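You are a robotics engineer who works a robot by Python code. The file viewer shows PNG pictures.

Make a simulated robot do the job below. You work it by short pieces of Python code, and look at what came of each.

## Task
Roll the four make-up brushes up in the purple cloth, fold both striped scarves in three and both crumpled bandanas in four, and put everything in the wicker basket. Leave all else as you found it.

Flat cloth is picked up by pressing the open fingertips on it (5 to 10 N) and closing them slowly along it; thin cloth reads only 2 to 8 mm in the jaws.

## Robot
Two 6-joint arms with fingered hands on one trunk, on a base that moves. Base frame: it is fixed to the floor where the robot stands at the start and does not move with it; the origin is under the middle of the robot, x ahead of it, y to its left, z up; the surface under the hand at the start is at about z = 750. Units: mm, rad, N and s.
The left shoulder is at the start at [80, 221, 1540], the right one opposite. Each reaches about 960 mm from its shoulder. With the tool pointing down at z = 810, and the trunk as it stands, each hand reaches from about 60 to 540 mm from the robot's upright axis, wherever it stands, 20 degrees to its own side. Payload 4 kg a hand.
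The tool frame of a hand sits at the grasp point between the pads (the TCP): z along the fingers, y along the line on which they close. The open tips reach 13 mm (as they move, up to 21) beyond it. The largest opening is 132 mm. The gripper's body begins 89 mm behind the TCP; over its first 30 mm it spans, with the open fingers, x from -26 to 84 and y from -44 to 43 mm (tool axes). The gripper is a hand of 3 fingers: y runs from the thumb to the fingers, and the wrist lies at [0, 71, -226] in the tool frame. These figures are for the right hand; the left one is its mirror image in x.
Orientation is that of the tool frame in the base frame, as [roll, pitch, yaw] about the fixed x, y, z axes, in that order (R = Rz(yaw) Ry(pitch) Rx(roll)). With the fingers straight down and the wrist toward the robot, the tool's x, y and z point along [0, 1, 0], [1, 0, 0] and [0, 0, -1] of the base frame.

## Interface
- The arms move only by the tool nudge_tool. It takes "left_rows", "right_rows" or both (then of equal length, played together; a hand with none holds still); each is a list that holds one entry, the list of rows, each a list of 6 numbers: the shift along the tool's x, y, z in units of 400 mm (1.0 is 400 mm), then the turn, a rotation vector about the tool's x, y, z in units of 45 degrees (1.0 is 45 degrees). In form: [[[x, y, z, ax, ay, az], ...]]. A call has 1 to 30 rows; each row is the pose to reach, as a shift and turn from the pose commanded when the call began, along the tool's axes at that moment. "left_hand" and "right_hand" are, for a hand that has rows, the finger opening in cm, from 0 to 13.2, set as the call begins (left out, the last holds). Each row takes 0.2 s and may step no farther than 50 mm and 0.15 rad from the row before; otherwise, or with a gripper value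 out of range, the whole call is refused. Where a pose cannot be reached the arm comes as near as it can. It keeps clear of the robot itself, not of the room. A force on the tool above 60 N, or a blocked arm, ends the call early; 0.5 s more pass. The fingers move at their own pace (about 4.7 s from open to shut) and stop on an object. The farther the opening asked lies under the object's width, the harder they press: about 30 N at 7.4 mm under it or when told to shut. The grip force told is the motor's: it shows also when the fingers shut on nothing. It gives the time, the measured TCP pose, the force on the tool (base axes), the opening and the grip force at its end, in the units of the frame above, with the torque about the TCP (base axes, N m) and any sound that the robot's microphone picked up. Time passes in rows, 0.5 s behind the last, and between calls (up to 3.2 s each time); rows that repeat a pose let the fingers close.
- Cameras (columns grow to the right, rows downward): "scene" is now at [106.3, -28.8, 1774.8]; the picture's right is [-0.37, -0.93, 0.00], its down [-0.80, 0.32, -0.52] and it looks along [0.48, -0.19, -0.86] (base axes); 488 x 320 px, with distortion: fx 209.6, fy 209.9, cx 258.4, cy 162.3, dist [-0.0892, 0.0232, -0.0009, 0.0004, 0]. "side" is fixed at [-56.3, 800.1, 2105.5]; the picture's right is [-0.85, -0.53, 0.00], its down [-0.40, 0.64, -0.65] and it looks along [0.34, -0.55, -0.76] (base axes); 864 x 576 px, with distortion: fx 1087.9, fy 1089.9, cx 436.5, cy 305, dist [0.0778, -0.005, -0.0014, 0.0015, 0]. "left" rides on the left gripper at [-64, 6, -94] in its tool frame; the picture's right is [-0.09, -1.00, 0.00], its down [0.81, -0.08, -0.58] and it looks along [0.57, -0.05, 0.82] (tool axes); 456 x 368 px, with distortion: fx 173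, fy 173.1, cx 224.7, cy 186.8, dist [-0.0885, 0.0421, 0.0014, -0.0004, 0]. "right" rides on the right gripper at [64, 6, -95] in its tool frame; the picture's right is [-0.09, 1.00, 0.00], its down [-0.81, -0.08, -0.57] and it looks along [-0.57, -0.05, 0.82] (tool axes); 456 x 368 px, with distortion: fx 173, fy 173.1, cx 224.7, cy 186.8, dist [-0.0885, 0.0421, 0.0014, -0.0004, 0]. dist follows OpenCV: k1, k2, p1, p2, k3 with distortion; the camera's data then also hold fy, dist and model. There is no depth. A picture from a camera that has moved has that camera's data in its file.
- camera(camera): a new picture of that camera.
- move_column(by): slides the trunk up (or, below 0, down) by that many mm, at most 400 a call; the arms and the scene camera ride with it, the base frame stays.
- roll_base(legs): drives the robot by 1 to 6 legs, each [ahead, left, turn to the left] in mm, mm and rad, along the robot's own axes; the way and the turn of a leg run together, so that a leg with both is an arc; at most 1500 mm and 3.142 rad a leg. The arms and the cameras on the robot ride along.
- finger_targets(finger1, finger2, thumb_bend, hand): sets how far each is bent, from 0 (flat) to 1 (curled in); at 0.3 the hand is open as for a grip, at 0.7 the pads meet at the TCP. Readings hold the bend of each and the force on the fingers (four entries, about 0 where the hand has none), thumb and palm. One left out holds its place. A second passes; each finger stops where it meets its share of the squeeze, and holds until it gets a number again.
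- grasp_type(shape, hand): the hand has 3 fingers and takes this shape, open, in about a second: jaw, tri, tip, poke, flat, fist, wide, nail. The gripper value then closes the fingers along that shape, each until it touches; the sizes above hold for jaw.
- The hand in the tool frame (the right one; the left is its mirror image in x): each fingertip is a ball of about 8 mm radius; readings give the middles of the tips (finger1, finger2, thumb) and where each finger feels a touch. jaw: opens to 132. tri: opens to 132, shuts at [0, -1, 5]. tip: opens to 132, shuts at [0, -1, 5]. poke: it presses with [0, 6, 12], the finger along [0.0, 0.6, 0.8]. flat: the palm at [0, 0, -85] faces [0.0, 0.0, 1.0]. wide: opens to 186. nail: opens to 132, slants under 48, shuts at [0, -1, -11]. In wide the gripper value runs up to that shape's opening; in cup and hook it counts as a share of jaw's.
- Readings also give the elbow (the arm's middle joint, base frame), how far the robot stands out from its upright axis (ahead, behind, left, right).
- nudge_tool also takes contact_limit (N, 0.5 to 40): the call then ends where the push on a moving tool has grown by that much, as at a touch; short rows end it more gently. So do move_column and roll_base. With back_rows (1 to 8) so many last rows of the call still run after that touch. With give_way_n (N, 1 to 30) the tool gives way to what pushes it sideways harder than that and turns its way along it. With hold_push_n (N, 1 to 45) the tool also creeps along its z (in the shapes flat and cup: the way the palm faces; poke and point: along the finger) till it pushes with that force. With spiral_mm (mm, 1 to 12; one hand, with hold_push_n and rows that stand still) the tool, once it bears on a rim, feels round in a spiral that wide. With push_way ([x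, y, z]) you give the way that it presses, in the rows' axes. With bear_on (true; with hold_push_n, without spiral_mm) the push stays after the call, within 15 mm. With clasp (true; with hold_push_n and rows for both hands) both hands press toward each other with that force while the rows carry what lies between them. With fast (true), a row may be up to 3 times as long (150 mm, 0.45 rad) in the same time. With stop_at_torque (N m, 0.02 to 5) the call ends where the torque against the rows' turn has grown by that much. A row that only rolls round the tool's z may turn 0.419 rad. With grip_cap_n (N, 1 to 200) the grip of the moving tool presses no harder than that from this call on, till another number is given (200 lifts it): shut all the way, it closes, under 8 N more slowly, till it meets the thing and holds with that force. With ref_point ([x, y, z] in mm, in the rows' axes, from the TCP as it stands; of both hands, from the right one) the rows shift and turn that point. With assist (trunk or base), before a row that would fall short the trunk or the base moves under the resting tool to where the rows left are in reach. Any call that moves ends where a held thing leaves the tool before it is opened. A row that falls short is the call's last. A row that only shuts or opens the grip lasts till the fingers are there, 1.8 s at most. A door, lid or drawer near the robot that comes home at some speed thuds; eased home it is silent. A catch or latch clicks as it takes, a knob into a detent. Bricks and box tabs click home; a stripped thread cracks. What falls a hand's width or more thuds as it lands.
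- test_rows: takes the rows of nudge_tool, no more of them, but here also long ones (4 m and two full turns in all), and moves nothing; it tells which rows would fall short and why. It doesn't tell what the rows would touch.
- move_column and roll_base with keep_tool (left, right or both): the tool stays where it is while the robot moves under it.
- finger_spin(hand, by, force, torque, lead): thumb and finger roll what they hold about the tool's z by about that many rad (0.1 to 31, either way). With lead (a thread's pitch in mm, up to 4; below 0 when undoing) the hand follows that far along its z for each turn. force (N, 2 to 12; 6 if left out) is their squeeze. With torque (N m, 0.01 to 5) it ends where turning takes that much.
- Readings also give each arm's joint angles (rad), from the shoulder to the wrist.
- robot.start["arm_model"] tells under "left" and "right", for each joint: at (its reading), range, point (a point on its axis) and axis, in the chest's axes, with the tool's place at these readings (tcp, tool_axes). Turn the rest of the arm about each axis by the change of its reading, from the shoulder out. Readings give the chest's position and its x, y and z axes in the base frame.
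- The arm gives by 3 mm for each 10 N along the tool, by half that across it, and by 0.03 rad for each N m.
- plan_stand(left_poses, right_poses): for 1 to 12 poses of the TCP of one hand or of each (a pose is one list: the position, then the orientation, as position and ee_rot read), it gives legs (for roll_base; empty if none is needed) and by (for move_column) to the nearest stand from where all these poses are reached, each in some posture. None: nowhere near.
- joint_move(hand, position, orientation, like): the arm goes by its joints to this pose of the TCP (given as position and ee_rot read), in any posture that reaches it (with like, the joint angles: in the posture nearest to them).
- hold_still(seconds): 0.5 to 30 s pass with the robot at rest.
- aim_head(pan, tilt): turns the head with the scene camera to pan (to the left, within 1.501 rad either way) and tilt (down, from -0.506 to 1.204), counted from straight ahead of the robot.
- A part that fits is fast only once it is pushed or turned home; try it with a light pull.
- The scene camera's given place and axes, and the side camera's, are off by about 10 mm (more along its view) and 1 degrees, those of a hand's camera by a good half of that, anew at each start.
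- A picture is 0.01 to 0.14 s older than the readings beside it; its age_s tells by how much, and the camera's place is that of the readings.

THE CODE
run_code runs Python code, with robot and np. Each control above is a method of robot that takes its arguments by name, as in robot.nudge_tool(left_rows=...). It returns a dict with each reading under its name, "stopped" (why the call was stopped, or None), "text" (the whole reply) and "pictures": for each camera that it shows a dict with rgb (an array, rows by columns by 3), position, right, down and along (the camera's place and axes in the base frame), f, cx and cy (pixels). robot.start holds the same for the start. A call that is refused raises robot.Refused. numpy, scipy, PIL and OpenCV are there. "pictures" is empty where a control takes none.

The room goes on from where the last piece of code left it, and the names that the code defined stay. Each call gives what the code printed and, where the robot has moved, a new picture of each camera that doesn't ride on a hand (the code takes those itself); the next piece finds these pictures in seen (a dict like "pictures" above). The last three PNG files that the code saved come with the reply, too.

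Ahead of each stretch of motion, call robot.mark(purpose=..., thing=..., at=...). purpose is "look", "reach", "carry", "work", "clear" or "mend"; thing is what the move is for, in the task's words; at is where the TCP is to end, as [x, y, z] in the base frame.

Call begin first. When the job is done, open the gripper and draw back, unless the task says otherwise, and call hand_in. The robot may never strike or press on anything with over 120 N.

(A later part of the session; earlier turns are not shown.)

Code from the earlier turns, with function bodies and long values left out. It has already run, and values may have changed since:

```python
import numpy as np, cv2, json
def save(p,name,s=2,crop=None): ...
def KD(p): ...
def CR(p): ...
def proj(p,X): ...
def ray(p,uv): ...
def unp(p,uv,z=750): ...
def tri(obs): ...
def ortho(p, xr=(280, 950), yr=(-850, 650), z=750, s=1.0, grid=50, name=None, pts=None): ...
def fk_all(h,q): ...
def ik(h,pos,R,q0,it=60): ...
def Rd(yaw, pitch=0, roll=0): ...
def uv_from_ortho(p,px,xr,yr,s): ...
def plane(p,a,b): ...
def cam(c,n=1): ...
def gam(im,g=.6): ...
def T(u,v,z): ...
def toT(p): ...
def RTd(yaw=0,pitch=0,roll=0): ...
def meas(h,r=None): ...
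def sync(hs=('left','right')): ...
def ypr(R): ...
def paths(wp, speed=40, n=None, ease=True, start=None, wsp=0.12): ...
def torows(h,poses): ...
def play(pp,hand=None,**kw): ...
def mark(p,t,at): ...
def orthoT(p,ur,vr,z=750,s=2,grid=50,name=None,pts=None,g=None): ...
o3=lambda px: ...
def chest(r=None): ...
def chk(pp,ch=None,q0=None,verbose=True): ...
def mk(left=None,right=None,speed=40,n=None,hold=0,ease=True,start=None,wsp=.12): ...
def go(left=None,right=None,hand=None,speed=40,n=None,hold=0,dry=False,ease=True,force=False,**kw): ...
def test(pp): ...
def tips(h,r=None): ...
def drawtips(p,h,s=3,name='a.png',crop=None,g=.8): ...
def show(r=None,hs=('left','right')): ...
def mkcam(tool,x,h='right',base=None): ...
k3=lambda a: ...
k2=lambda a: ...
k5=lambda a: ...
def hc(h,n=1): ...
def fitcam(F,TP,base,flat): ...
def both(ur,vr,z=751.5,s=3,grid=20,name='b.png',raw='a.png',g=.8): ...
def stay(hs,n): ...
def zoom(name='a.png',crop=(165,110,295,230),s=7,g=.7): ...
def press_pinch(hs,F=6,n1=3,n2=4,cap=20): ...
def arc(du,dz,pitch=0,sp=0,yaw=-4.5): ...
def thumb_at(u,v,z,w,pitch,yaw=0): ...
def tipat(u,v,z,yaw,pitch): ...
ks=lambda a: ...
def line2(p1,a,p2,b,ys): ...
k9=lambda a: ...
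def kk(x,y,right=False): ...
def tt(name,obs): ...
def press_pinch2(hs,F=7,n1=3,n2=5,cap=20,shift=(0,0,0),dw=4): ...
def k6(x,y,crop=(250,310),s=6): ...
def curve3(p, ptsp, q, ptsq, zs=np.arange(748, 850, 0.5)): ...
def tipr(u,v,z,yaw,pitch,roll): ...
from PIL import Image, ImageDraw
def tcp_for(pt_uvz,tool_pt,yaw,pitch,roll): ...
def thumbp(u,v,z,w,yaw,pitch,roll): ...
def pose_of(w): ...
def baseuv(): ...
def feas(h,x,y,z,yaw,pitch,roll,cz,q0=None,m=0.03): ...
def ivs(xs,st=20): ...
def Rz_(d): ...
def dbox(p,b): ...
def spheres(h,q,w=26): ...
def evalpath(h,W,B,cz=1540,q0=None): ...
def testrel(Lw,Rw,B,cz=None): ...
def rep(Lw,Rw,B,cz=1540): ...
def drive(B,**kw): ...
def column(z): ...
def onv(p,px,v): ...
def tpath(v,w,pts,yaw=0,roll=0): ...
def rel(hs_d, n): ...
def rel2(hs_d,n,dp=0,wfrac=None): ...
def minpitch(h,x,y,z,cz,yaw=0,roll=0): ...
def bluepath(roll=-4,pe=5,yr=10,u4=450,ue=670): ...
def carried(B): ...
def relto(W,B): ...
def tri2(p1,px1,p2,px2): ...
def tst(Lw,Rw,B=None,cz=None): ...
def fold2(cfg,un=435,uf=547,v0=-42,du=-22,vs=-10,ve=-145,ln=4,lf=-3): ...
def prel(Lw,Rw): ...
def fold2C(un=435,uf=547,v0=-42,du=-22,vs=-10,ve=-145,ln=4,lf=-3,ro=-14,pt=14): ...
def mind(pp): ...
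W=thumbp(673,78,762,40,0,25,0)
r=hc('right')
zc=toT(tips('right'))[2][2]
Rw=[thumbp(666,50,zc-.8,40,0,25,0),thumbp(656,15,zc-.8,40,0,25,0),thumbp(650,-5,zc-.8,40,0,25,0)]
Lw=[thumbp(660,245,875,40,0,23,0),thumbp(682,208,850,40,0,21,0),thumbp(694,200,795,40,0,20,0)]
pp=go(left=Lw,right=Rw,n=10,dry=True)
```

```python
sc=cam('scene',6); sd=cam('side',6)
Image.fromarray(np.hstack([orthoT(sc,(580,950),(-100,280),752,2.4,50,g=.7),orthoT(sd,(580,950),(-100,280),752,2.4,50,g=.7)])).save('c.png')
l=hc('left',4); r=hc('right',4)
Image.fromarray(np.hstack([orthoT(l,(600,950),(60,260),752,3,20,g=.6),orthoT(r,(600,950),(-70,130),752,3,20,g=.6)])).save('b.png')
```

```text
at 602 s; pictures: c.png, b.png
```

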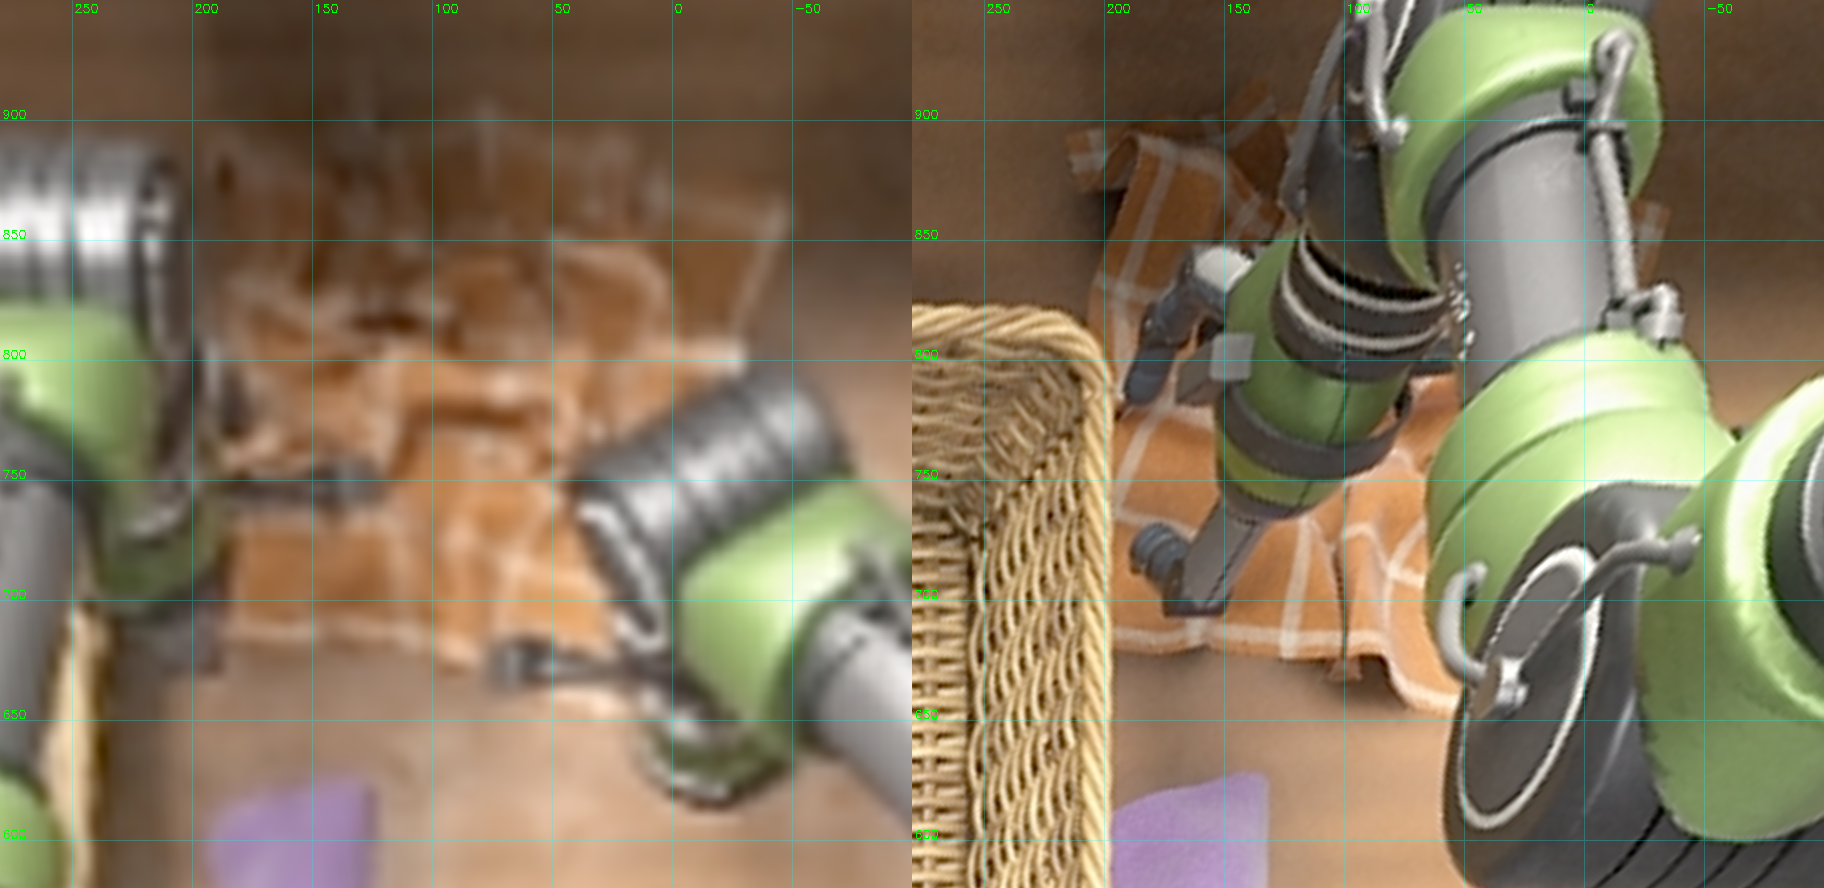

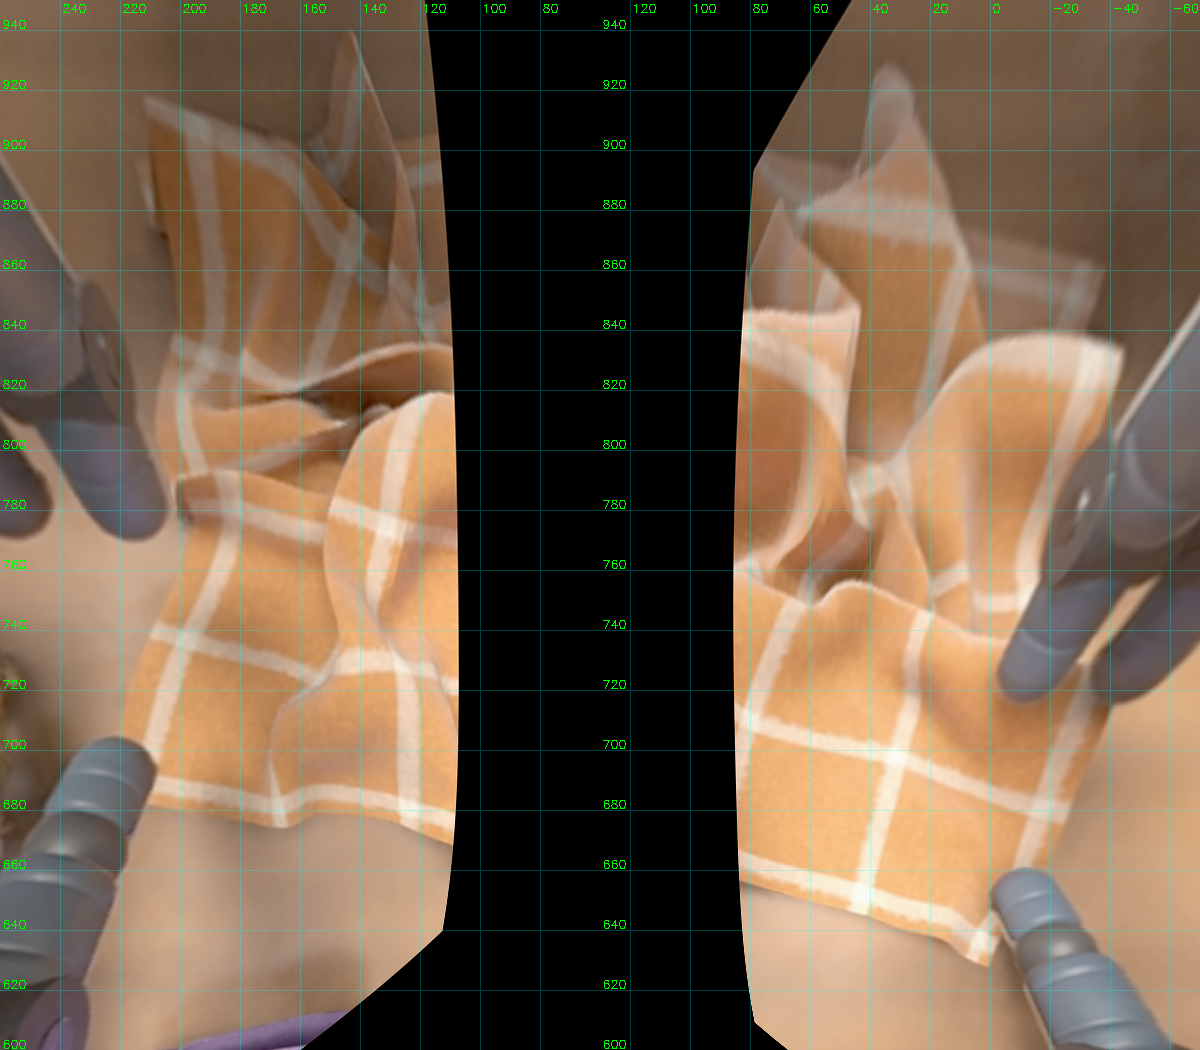

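```python
W=thumbp(694,203,760.6,40,0,20,0)
mark('reach','orange bandana',W[:3])
go(left=[W],speed=20)
show(hs=['left']); print(np.round(toT(tips('left')),1))
zl=760.3; zr=760.3
Lw=[thumbp(672,160,zl,40,0,20,0),thumbp(645,112,zl,40,0,20,0),thumbp(610,95,zl,40,0,20,0)]
Rw=[thumbp(642,-65,zr,40,0,23,0),thumbp(630,-135,zr,40,0,21,0),thumbp(612,-170,zr,40,0,20,0)]
pp=go(left=Lw,right=Rw,n=10,dry=True)
print(mind(pp)); test(pp)
both((600,860),((20,280),(-80,180)),752,3.2,g=1.1)
```

```text
t 602.8 stop  base [292.   5.] 0.4 chest z 1566.7
  left uvz [718.4 201.2 775.1] ypr [ 0.1 20.   0.1] F [-1.2 -0.1  2. ] w 40.1 g 0.0 ff [0.0, 0.1, 0.1, 0.1, 0.0, 0.0] q [-0.08  0.02  1.1   0.02 -1.48  0.07]
[[746.4 189.1 780.4]
 [746.3 213.2 779.7]
 [692.1 201.4 761.7]]
 chk left 10 rows; bad [] margin(rad,joint,row) (0.54, 5.0, 3.0) maxdq 0.05
 chk right 10 rows; bad [] margin(rad,joint,row) (0.54, 5.0, 9.0) maxdq 0.06
[57 58 61 64 68 72 78 85 93 97]
test 10 rows: ['every row is in reach']
at 603 s; pictures: scene, side, a.png, b.png
```

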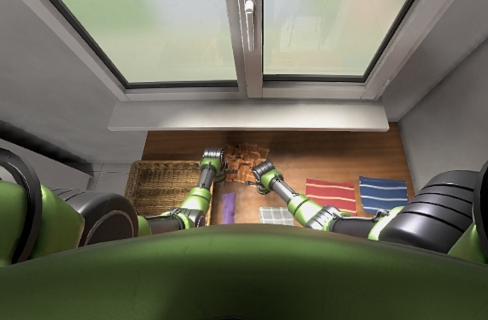

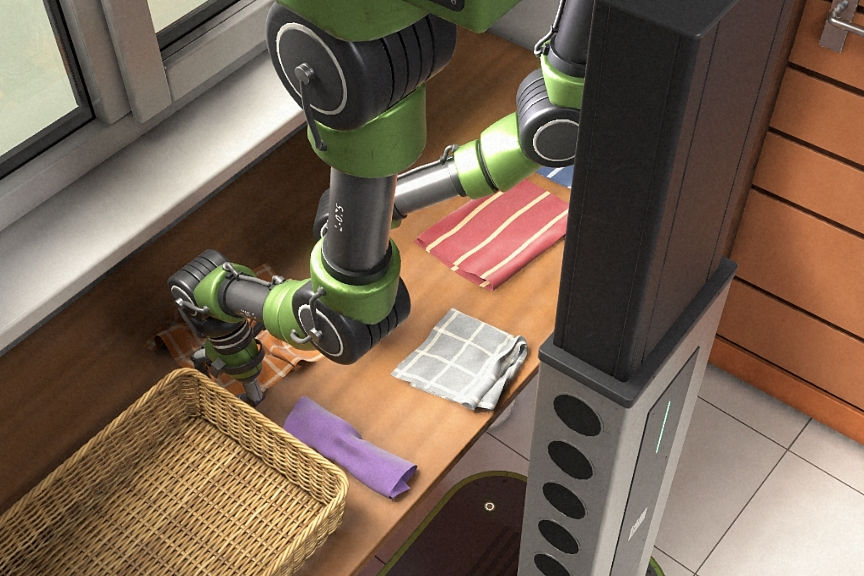

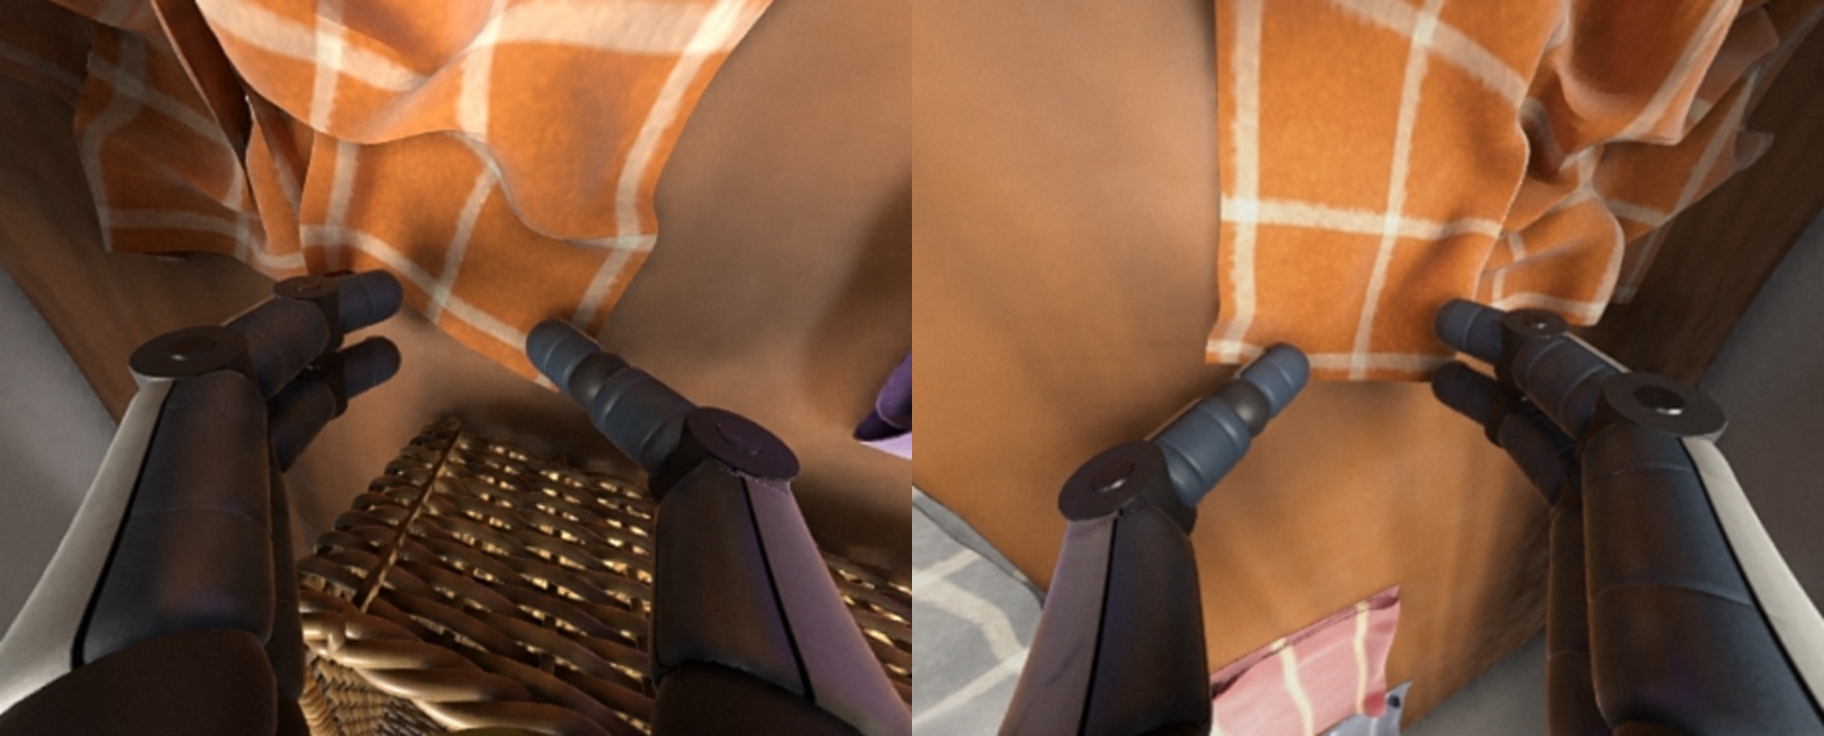

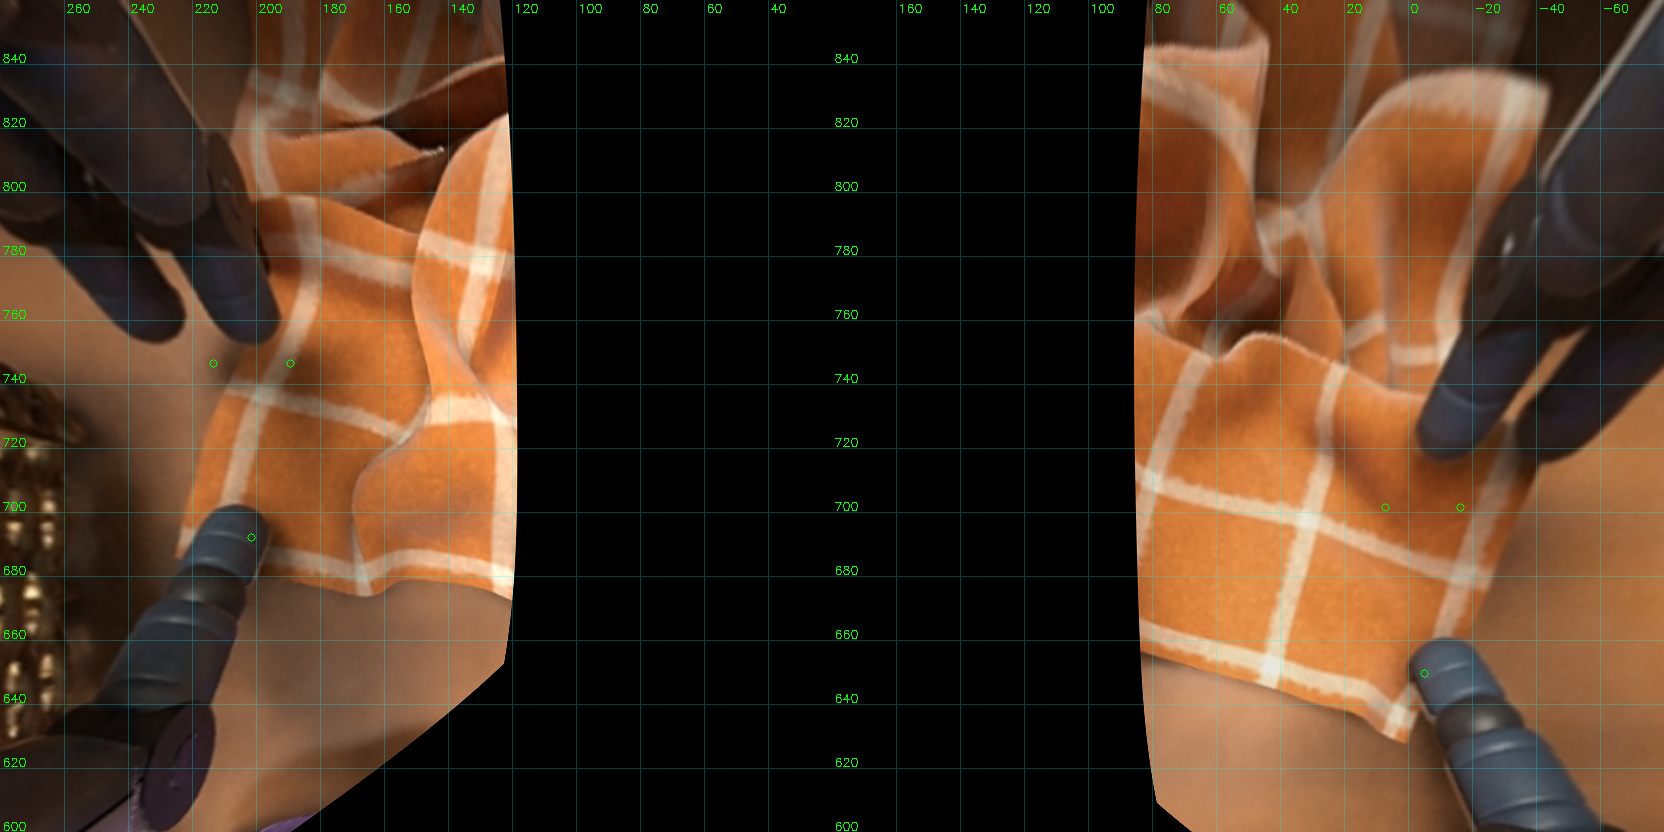

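```python
play(stay(['left'],3),hold_push_n=4)
show(); 
zl=toT(tips('left'))[2][2]; zr=toT(tips('right'))[2][2]; print(zl,zr)
zl-=1.2; zr=760.0
Lw=[thumbp(686,155,zl,40,0,20,0),thumbp(664,108,zl,40,0,20,0),thumbp(612,93,zl,40,0,20,0)]
Rw=[thumbp(650,-70,zr,40,0,23,0),thumbp(645,-140,zr,40,0,21,0),thumbp(618,-172,zr,40,0,20,0)]
pp=go(left=Lw,right=Rw,n=11,dry=True)
print(mind(pp)); print([round(np.linalg.norm(a[0]-b[0])) for a,b in zip(pp['left'],pp['right'])])
mark('work','orange bandana',Lw[-1][:3])
play(pp)
show()
both((560,900),((-40,160),(-240,-40)),752,3,g=1.0)
```

```text
t 603.6 stop  base [292.   5.] 0.4 chest z 1566.7
  left uvz [719.2 201.3 775. ] ypr [ 0.1 20.   0.1] F [-1.4 -0.   2.2] w 40.1 g 0.1 ff [0.0, 0.1, 0.0, 0.1, 0.0, 0.0] q [-0.08  0.03  1.1   0.02 -1.48  0.07]
  right uvz [673.9  -5.4 776.8] ypr [ 0.1 25.2  0. ] F [1.5 0.4 3.9] w 40.1 g 0.1 ff [0.0, 0.0, 0.0, 0.0, 0.0, 0.0] q [-0.65  0.03  1.09  0.16 -1.34  0.6 ]
  extra {'left_mean force': [-1.16, 0.0, 2.1], 'right_mean force': [1.26, 0.24, 4.04]}
761.6087905395298 760.6098235985876
 chk left 11 rows; bad [] margin(rad,joint,row) (0.54, 5.0, 1.0) maxdq 0.05
 chk right 11 rows; bad [] margin(rad,joint,row) (0.53, 5.0, 10.0) maxdq 0.07
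[56 59 62 66 70 74 79 84 90 95 97]
[213, 218, 223, 228, 234, 239, 245, 252, 257, 263, 265]
t 606.4 stop  base [292.   5.] 0.4 chest z 1566.8
  left uvz [636.5  93.3 774.8] ypr [ 0.1 19.9  0.2] F [ 0.5 -0.7  4.9] w 38.9 g 0.0 ff [0.1, 0.0, 0.1, 0.0, 0.0, 0.1] q [-0.49 -0.11  1.25  0.16 -1.45  0.44]
  right uvz [ 643.8 -172.3  774.6] ypr [-0.1 20.2  0.1] F [0.9 2.4 7.9] w 38.9 g 0.2 ff [0.0, 0.0, 0.0, 0.1, 0.0, 0.0] q [-0.15 -0.18  1.31  0.06 -1.47  0.14]
at 606 s; pictures: scene, side, a.png, b.png
```

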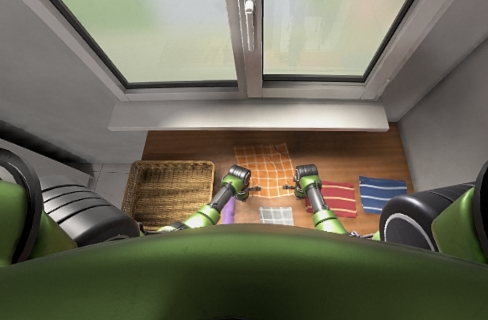

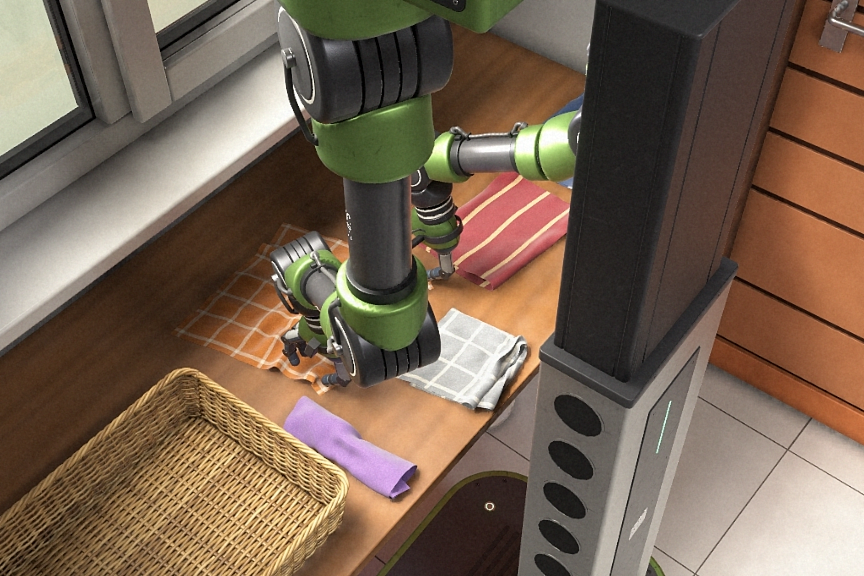

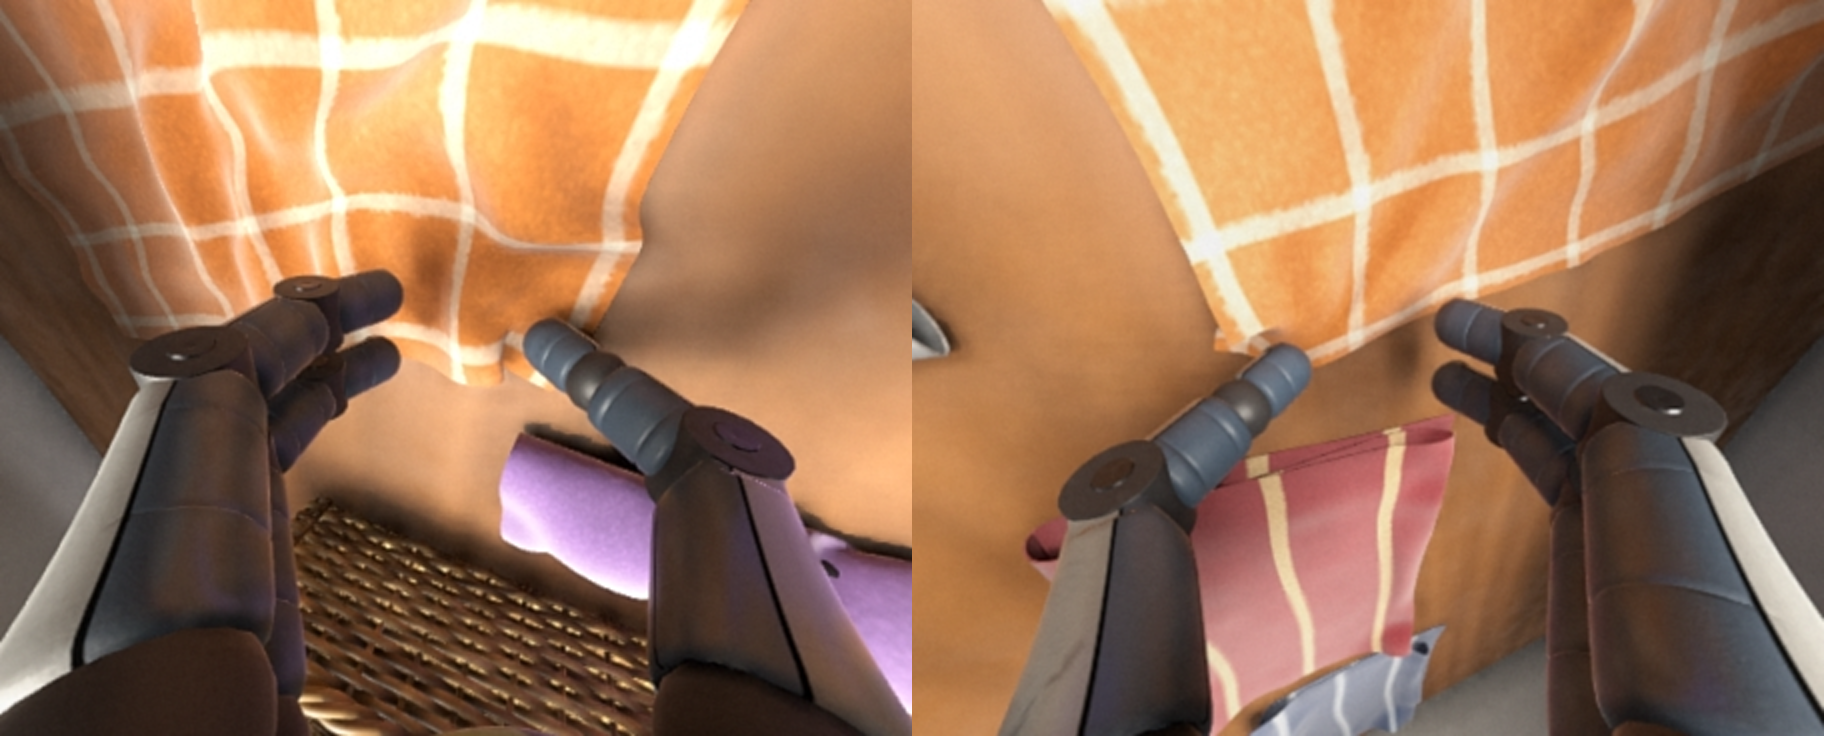

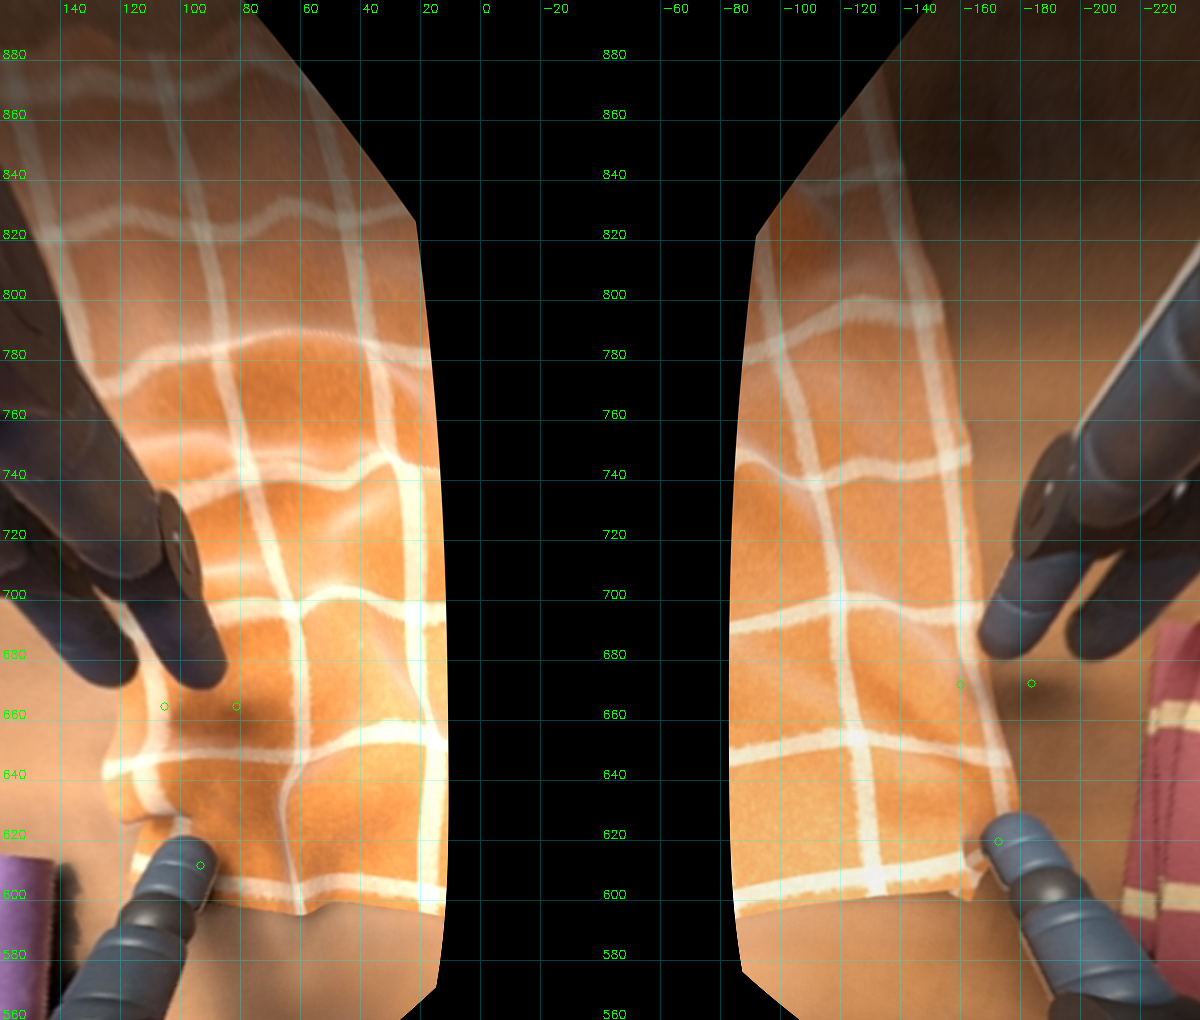

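```python
zl=toT(tips('left'))[2][2]; zr=toT(tips('right'))[2][2]; print(zl,zr)
Lw=[thumbp(570,107,760.4,40,0,20,0)]
Rw=[thumbp(577,-174,760.3,40,0,20,0)]
mark('work','orange bandana',Lw[-1][:3])
go(left=Lw,right=Rw,n=5)
show()
both((540,900),((-40,160),(-240,-40)),752,3,g=1.1)
sc=cam('scene',6); sd=cam('side',6)
Image.fromarray(np.hstack([orthoT(sc,(500,920),(-230,190),752,2.2,50,g=.8),orthoT(sd,(500,920),(-230,190),752,2.2,50,g=.8)])).save('c.png')
```

```text
761.6635992735129 760.6214046202219
t 607.9 stop  base [292.   5.] 0.4 chest z 1566.7
  left uvz [594.5 106.1 775.2] ypr [ 0.2 20.   0.1] F [-0.1 -0.1  4.4] w 38.9 g 0.1 ff [0.1, 0.1, 0.0, 0.1, 0.0, 0.0] q [-0.52 -0.22  1.35  0.17 -1.44  0.46]
  right uvz [ 602.7 -174.6  774.9] ypr [-0.  20.2  0.1] F [ 2.  -0.5  8. ] w 39.7 g 0.0 ff [0.0, 0.1, 0.0, 0.0, 0.0, 0.1] q [-0.18 -0.28  1.39  0.06 -1.45  0.16]
at 608 s; pictures: scene, side, a.png, b.png, c.png
```

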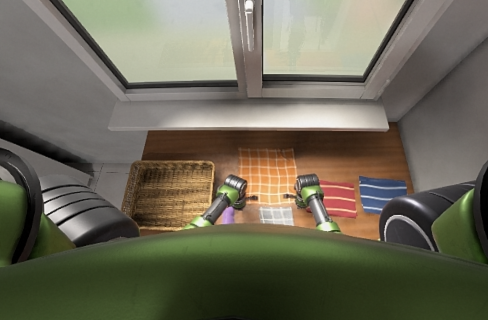

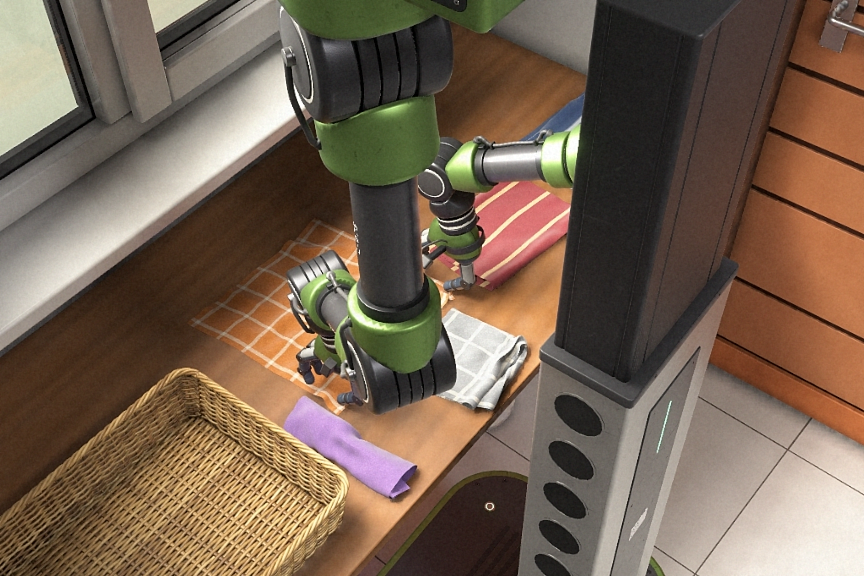

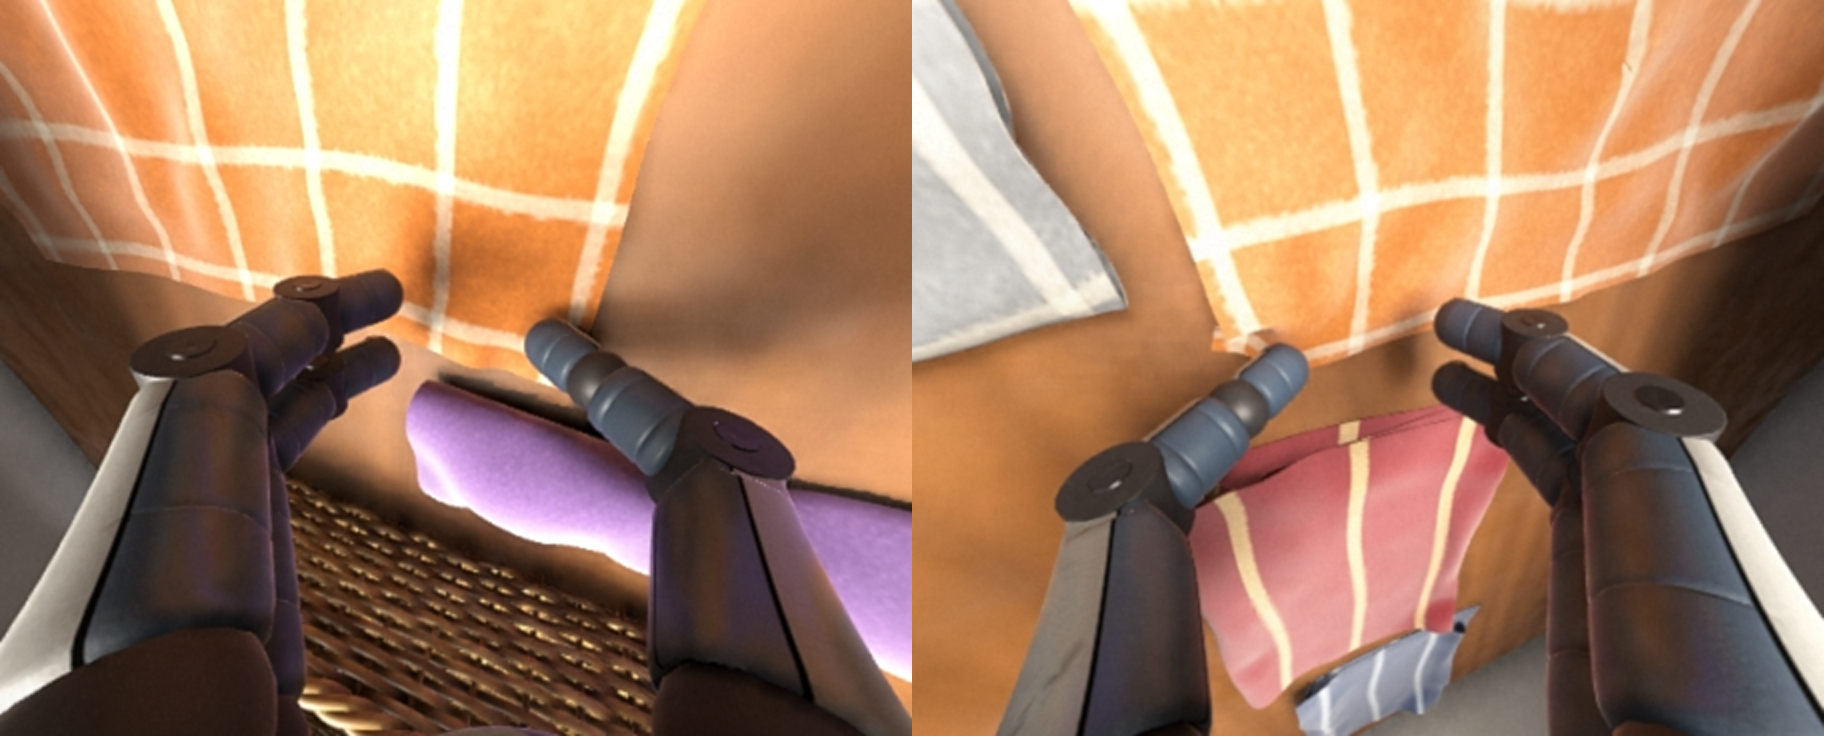

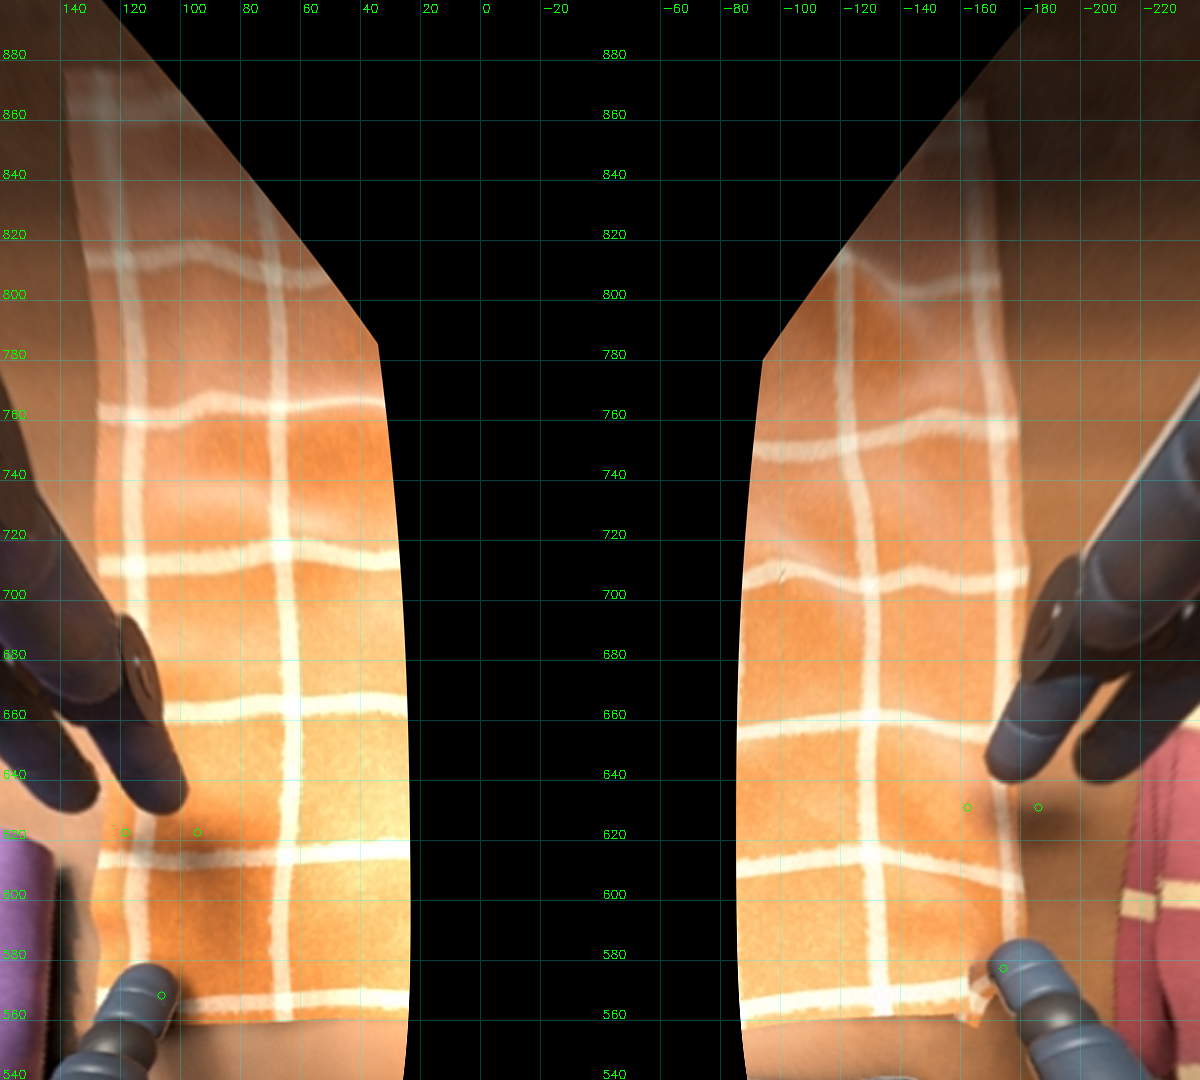

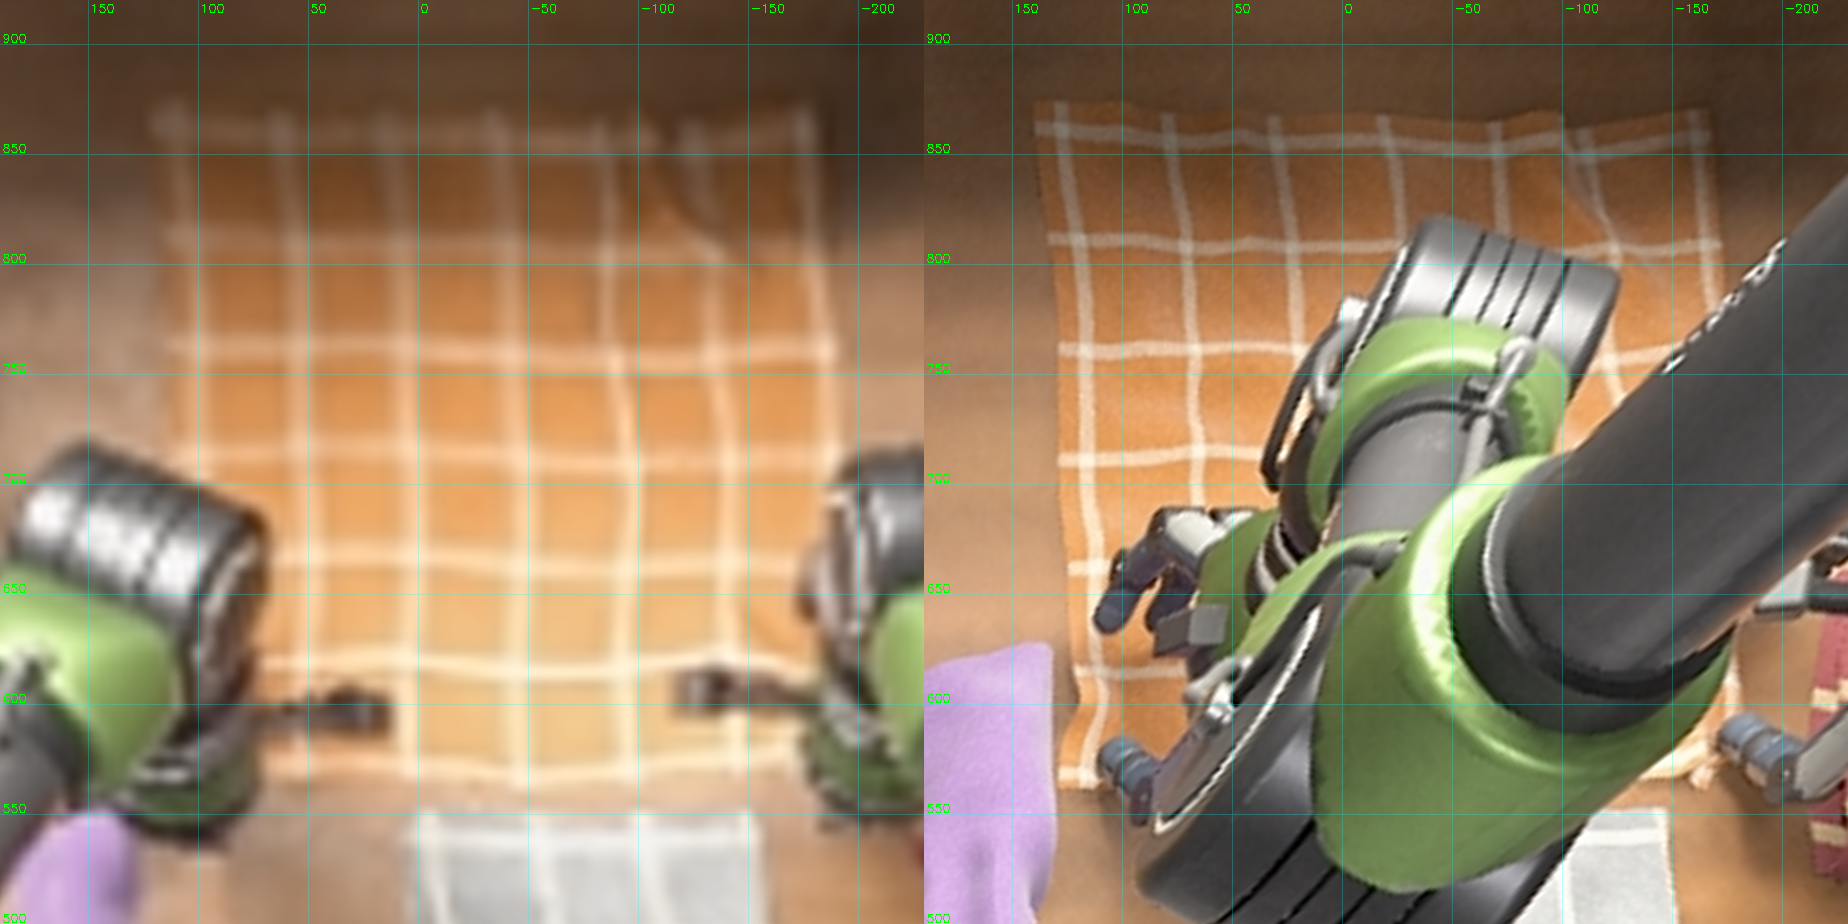

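```python
Lw=[(600,106,800,0,19,0),(670,98,805,0,10,0),(715,93,790,0,3,0)]
Rw=[(608,-174,800,0,19,0),(670,-158,805,0,10,0),(711,-147,790,0,3,0)]
pp=go(left=Lw,right=Rw,n=9,dry=True); print(mind(pp)); test(pp)
mark('reach','orange bandana',Lw[-1][:3])
play(pp,hand={'left':44,'right':44})
show()
both((540,900),((-40,160),(-240,-40)),752,3,g=1.1)
```

```text
chk left 9 rows; bad [] margin(rad,joint,row) (0.29, 5.0, 6.0) maxdq 0.18
 chk right 9 rows; bad [] margin(rad,joint,row) (0.25, 5.0, 6.0) maxdq 0.15
[113 112 109 102  94  87  80  75  72]
test 9 rows: ['every row is in reach']
t 610.5 stop  base [292.   5.] 0.4 chest z 1566.7
  left uvz [714.7  92.7 789.4] ypr [-0.1  3.   0.1] F [-0.4 -0.8  0.1] w 43.5 g 0.0 ff [0.1, 0.1, 0.0, 0.0, 0.0, 0.0] q [-0.33  0.29  0.77  0.19 -1.68  0.28]
  right uvz [ 710.9 -148.1  789.4] ypr [0.1 3.1 0. ] F [-0.7 -0.3  0.2] w 43.3 g 0.0 ff [0.0, 0.0, 0.0, 0.0, 0.1, 0.0] q [-0.16  0.21  0.89  0.1  -1.74  0.15]
at 611 s; pictures: scene, side, a.png, b.png
```

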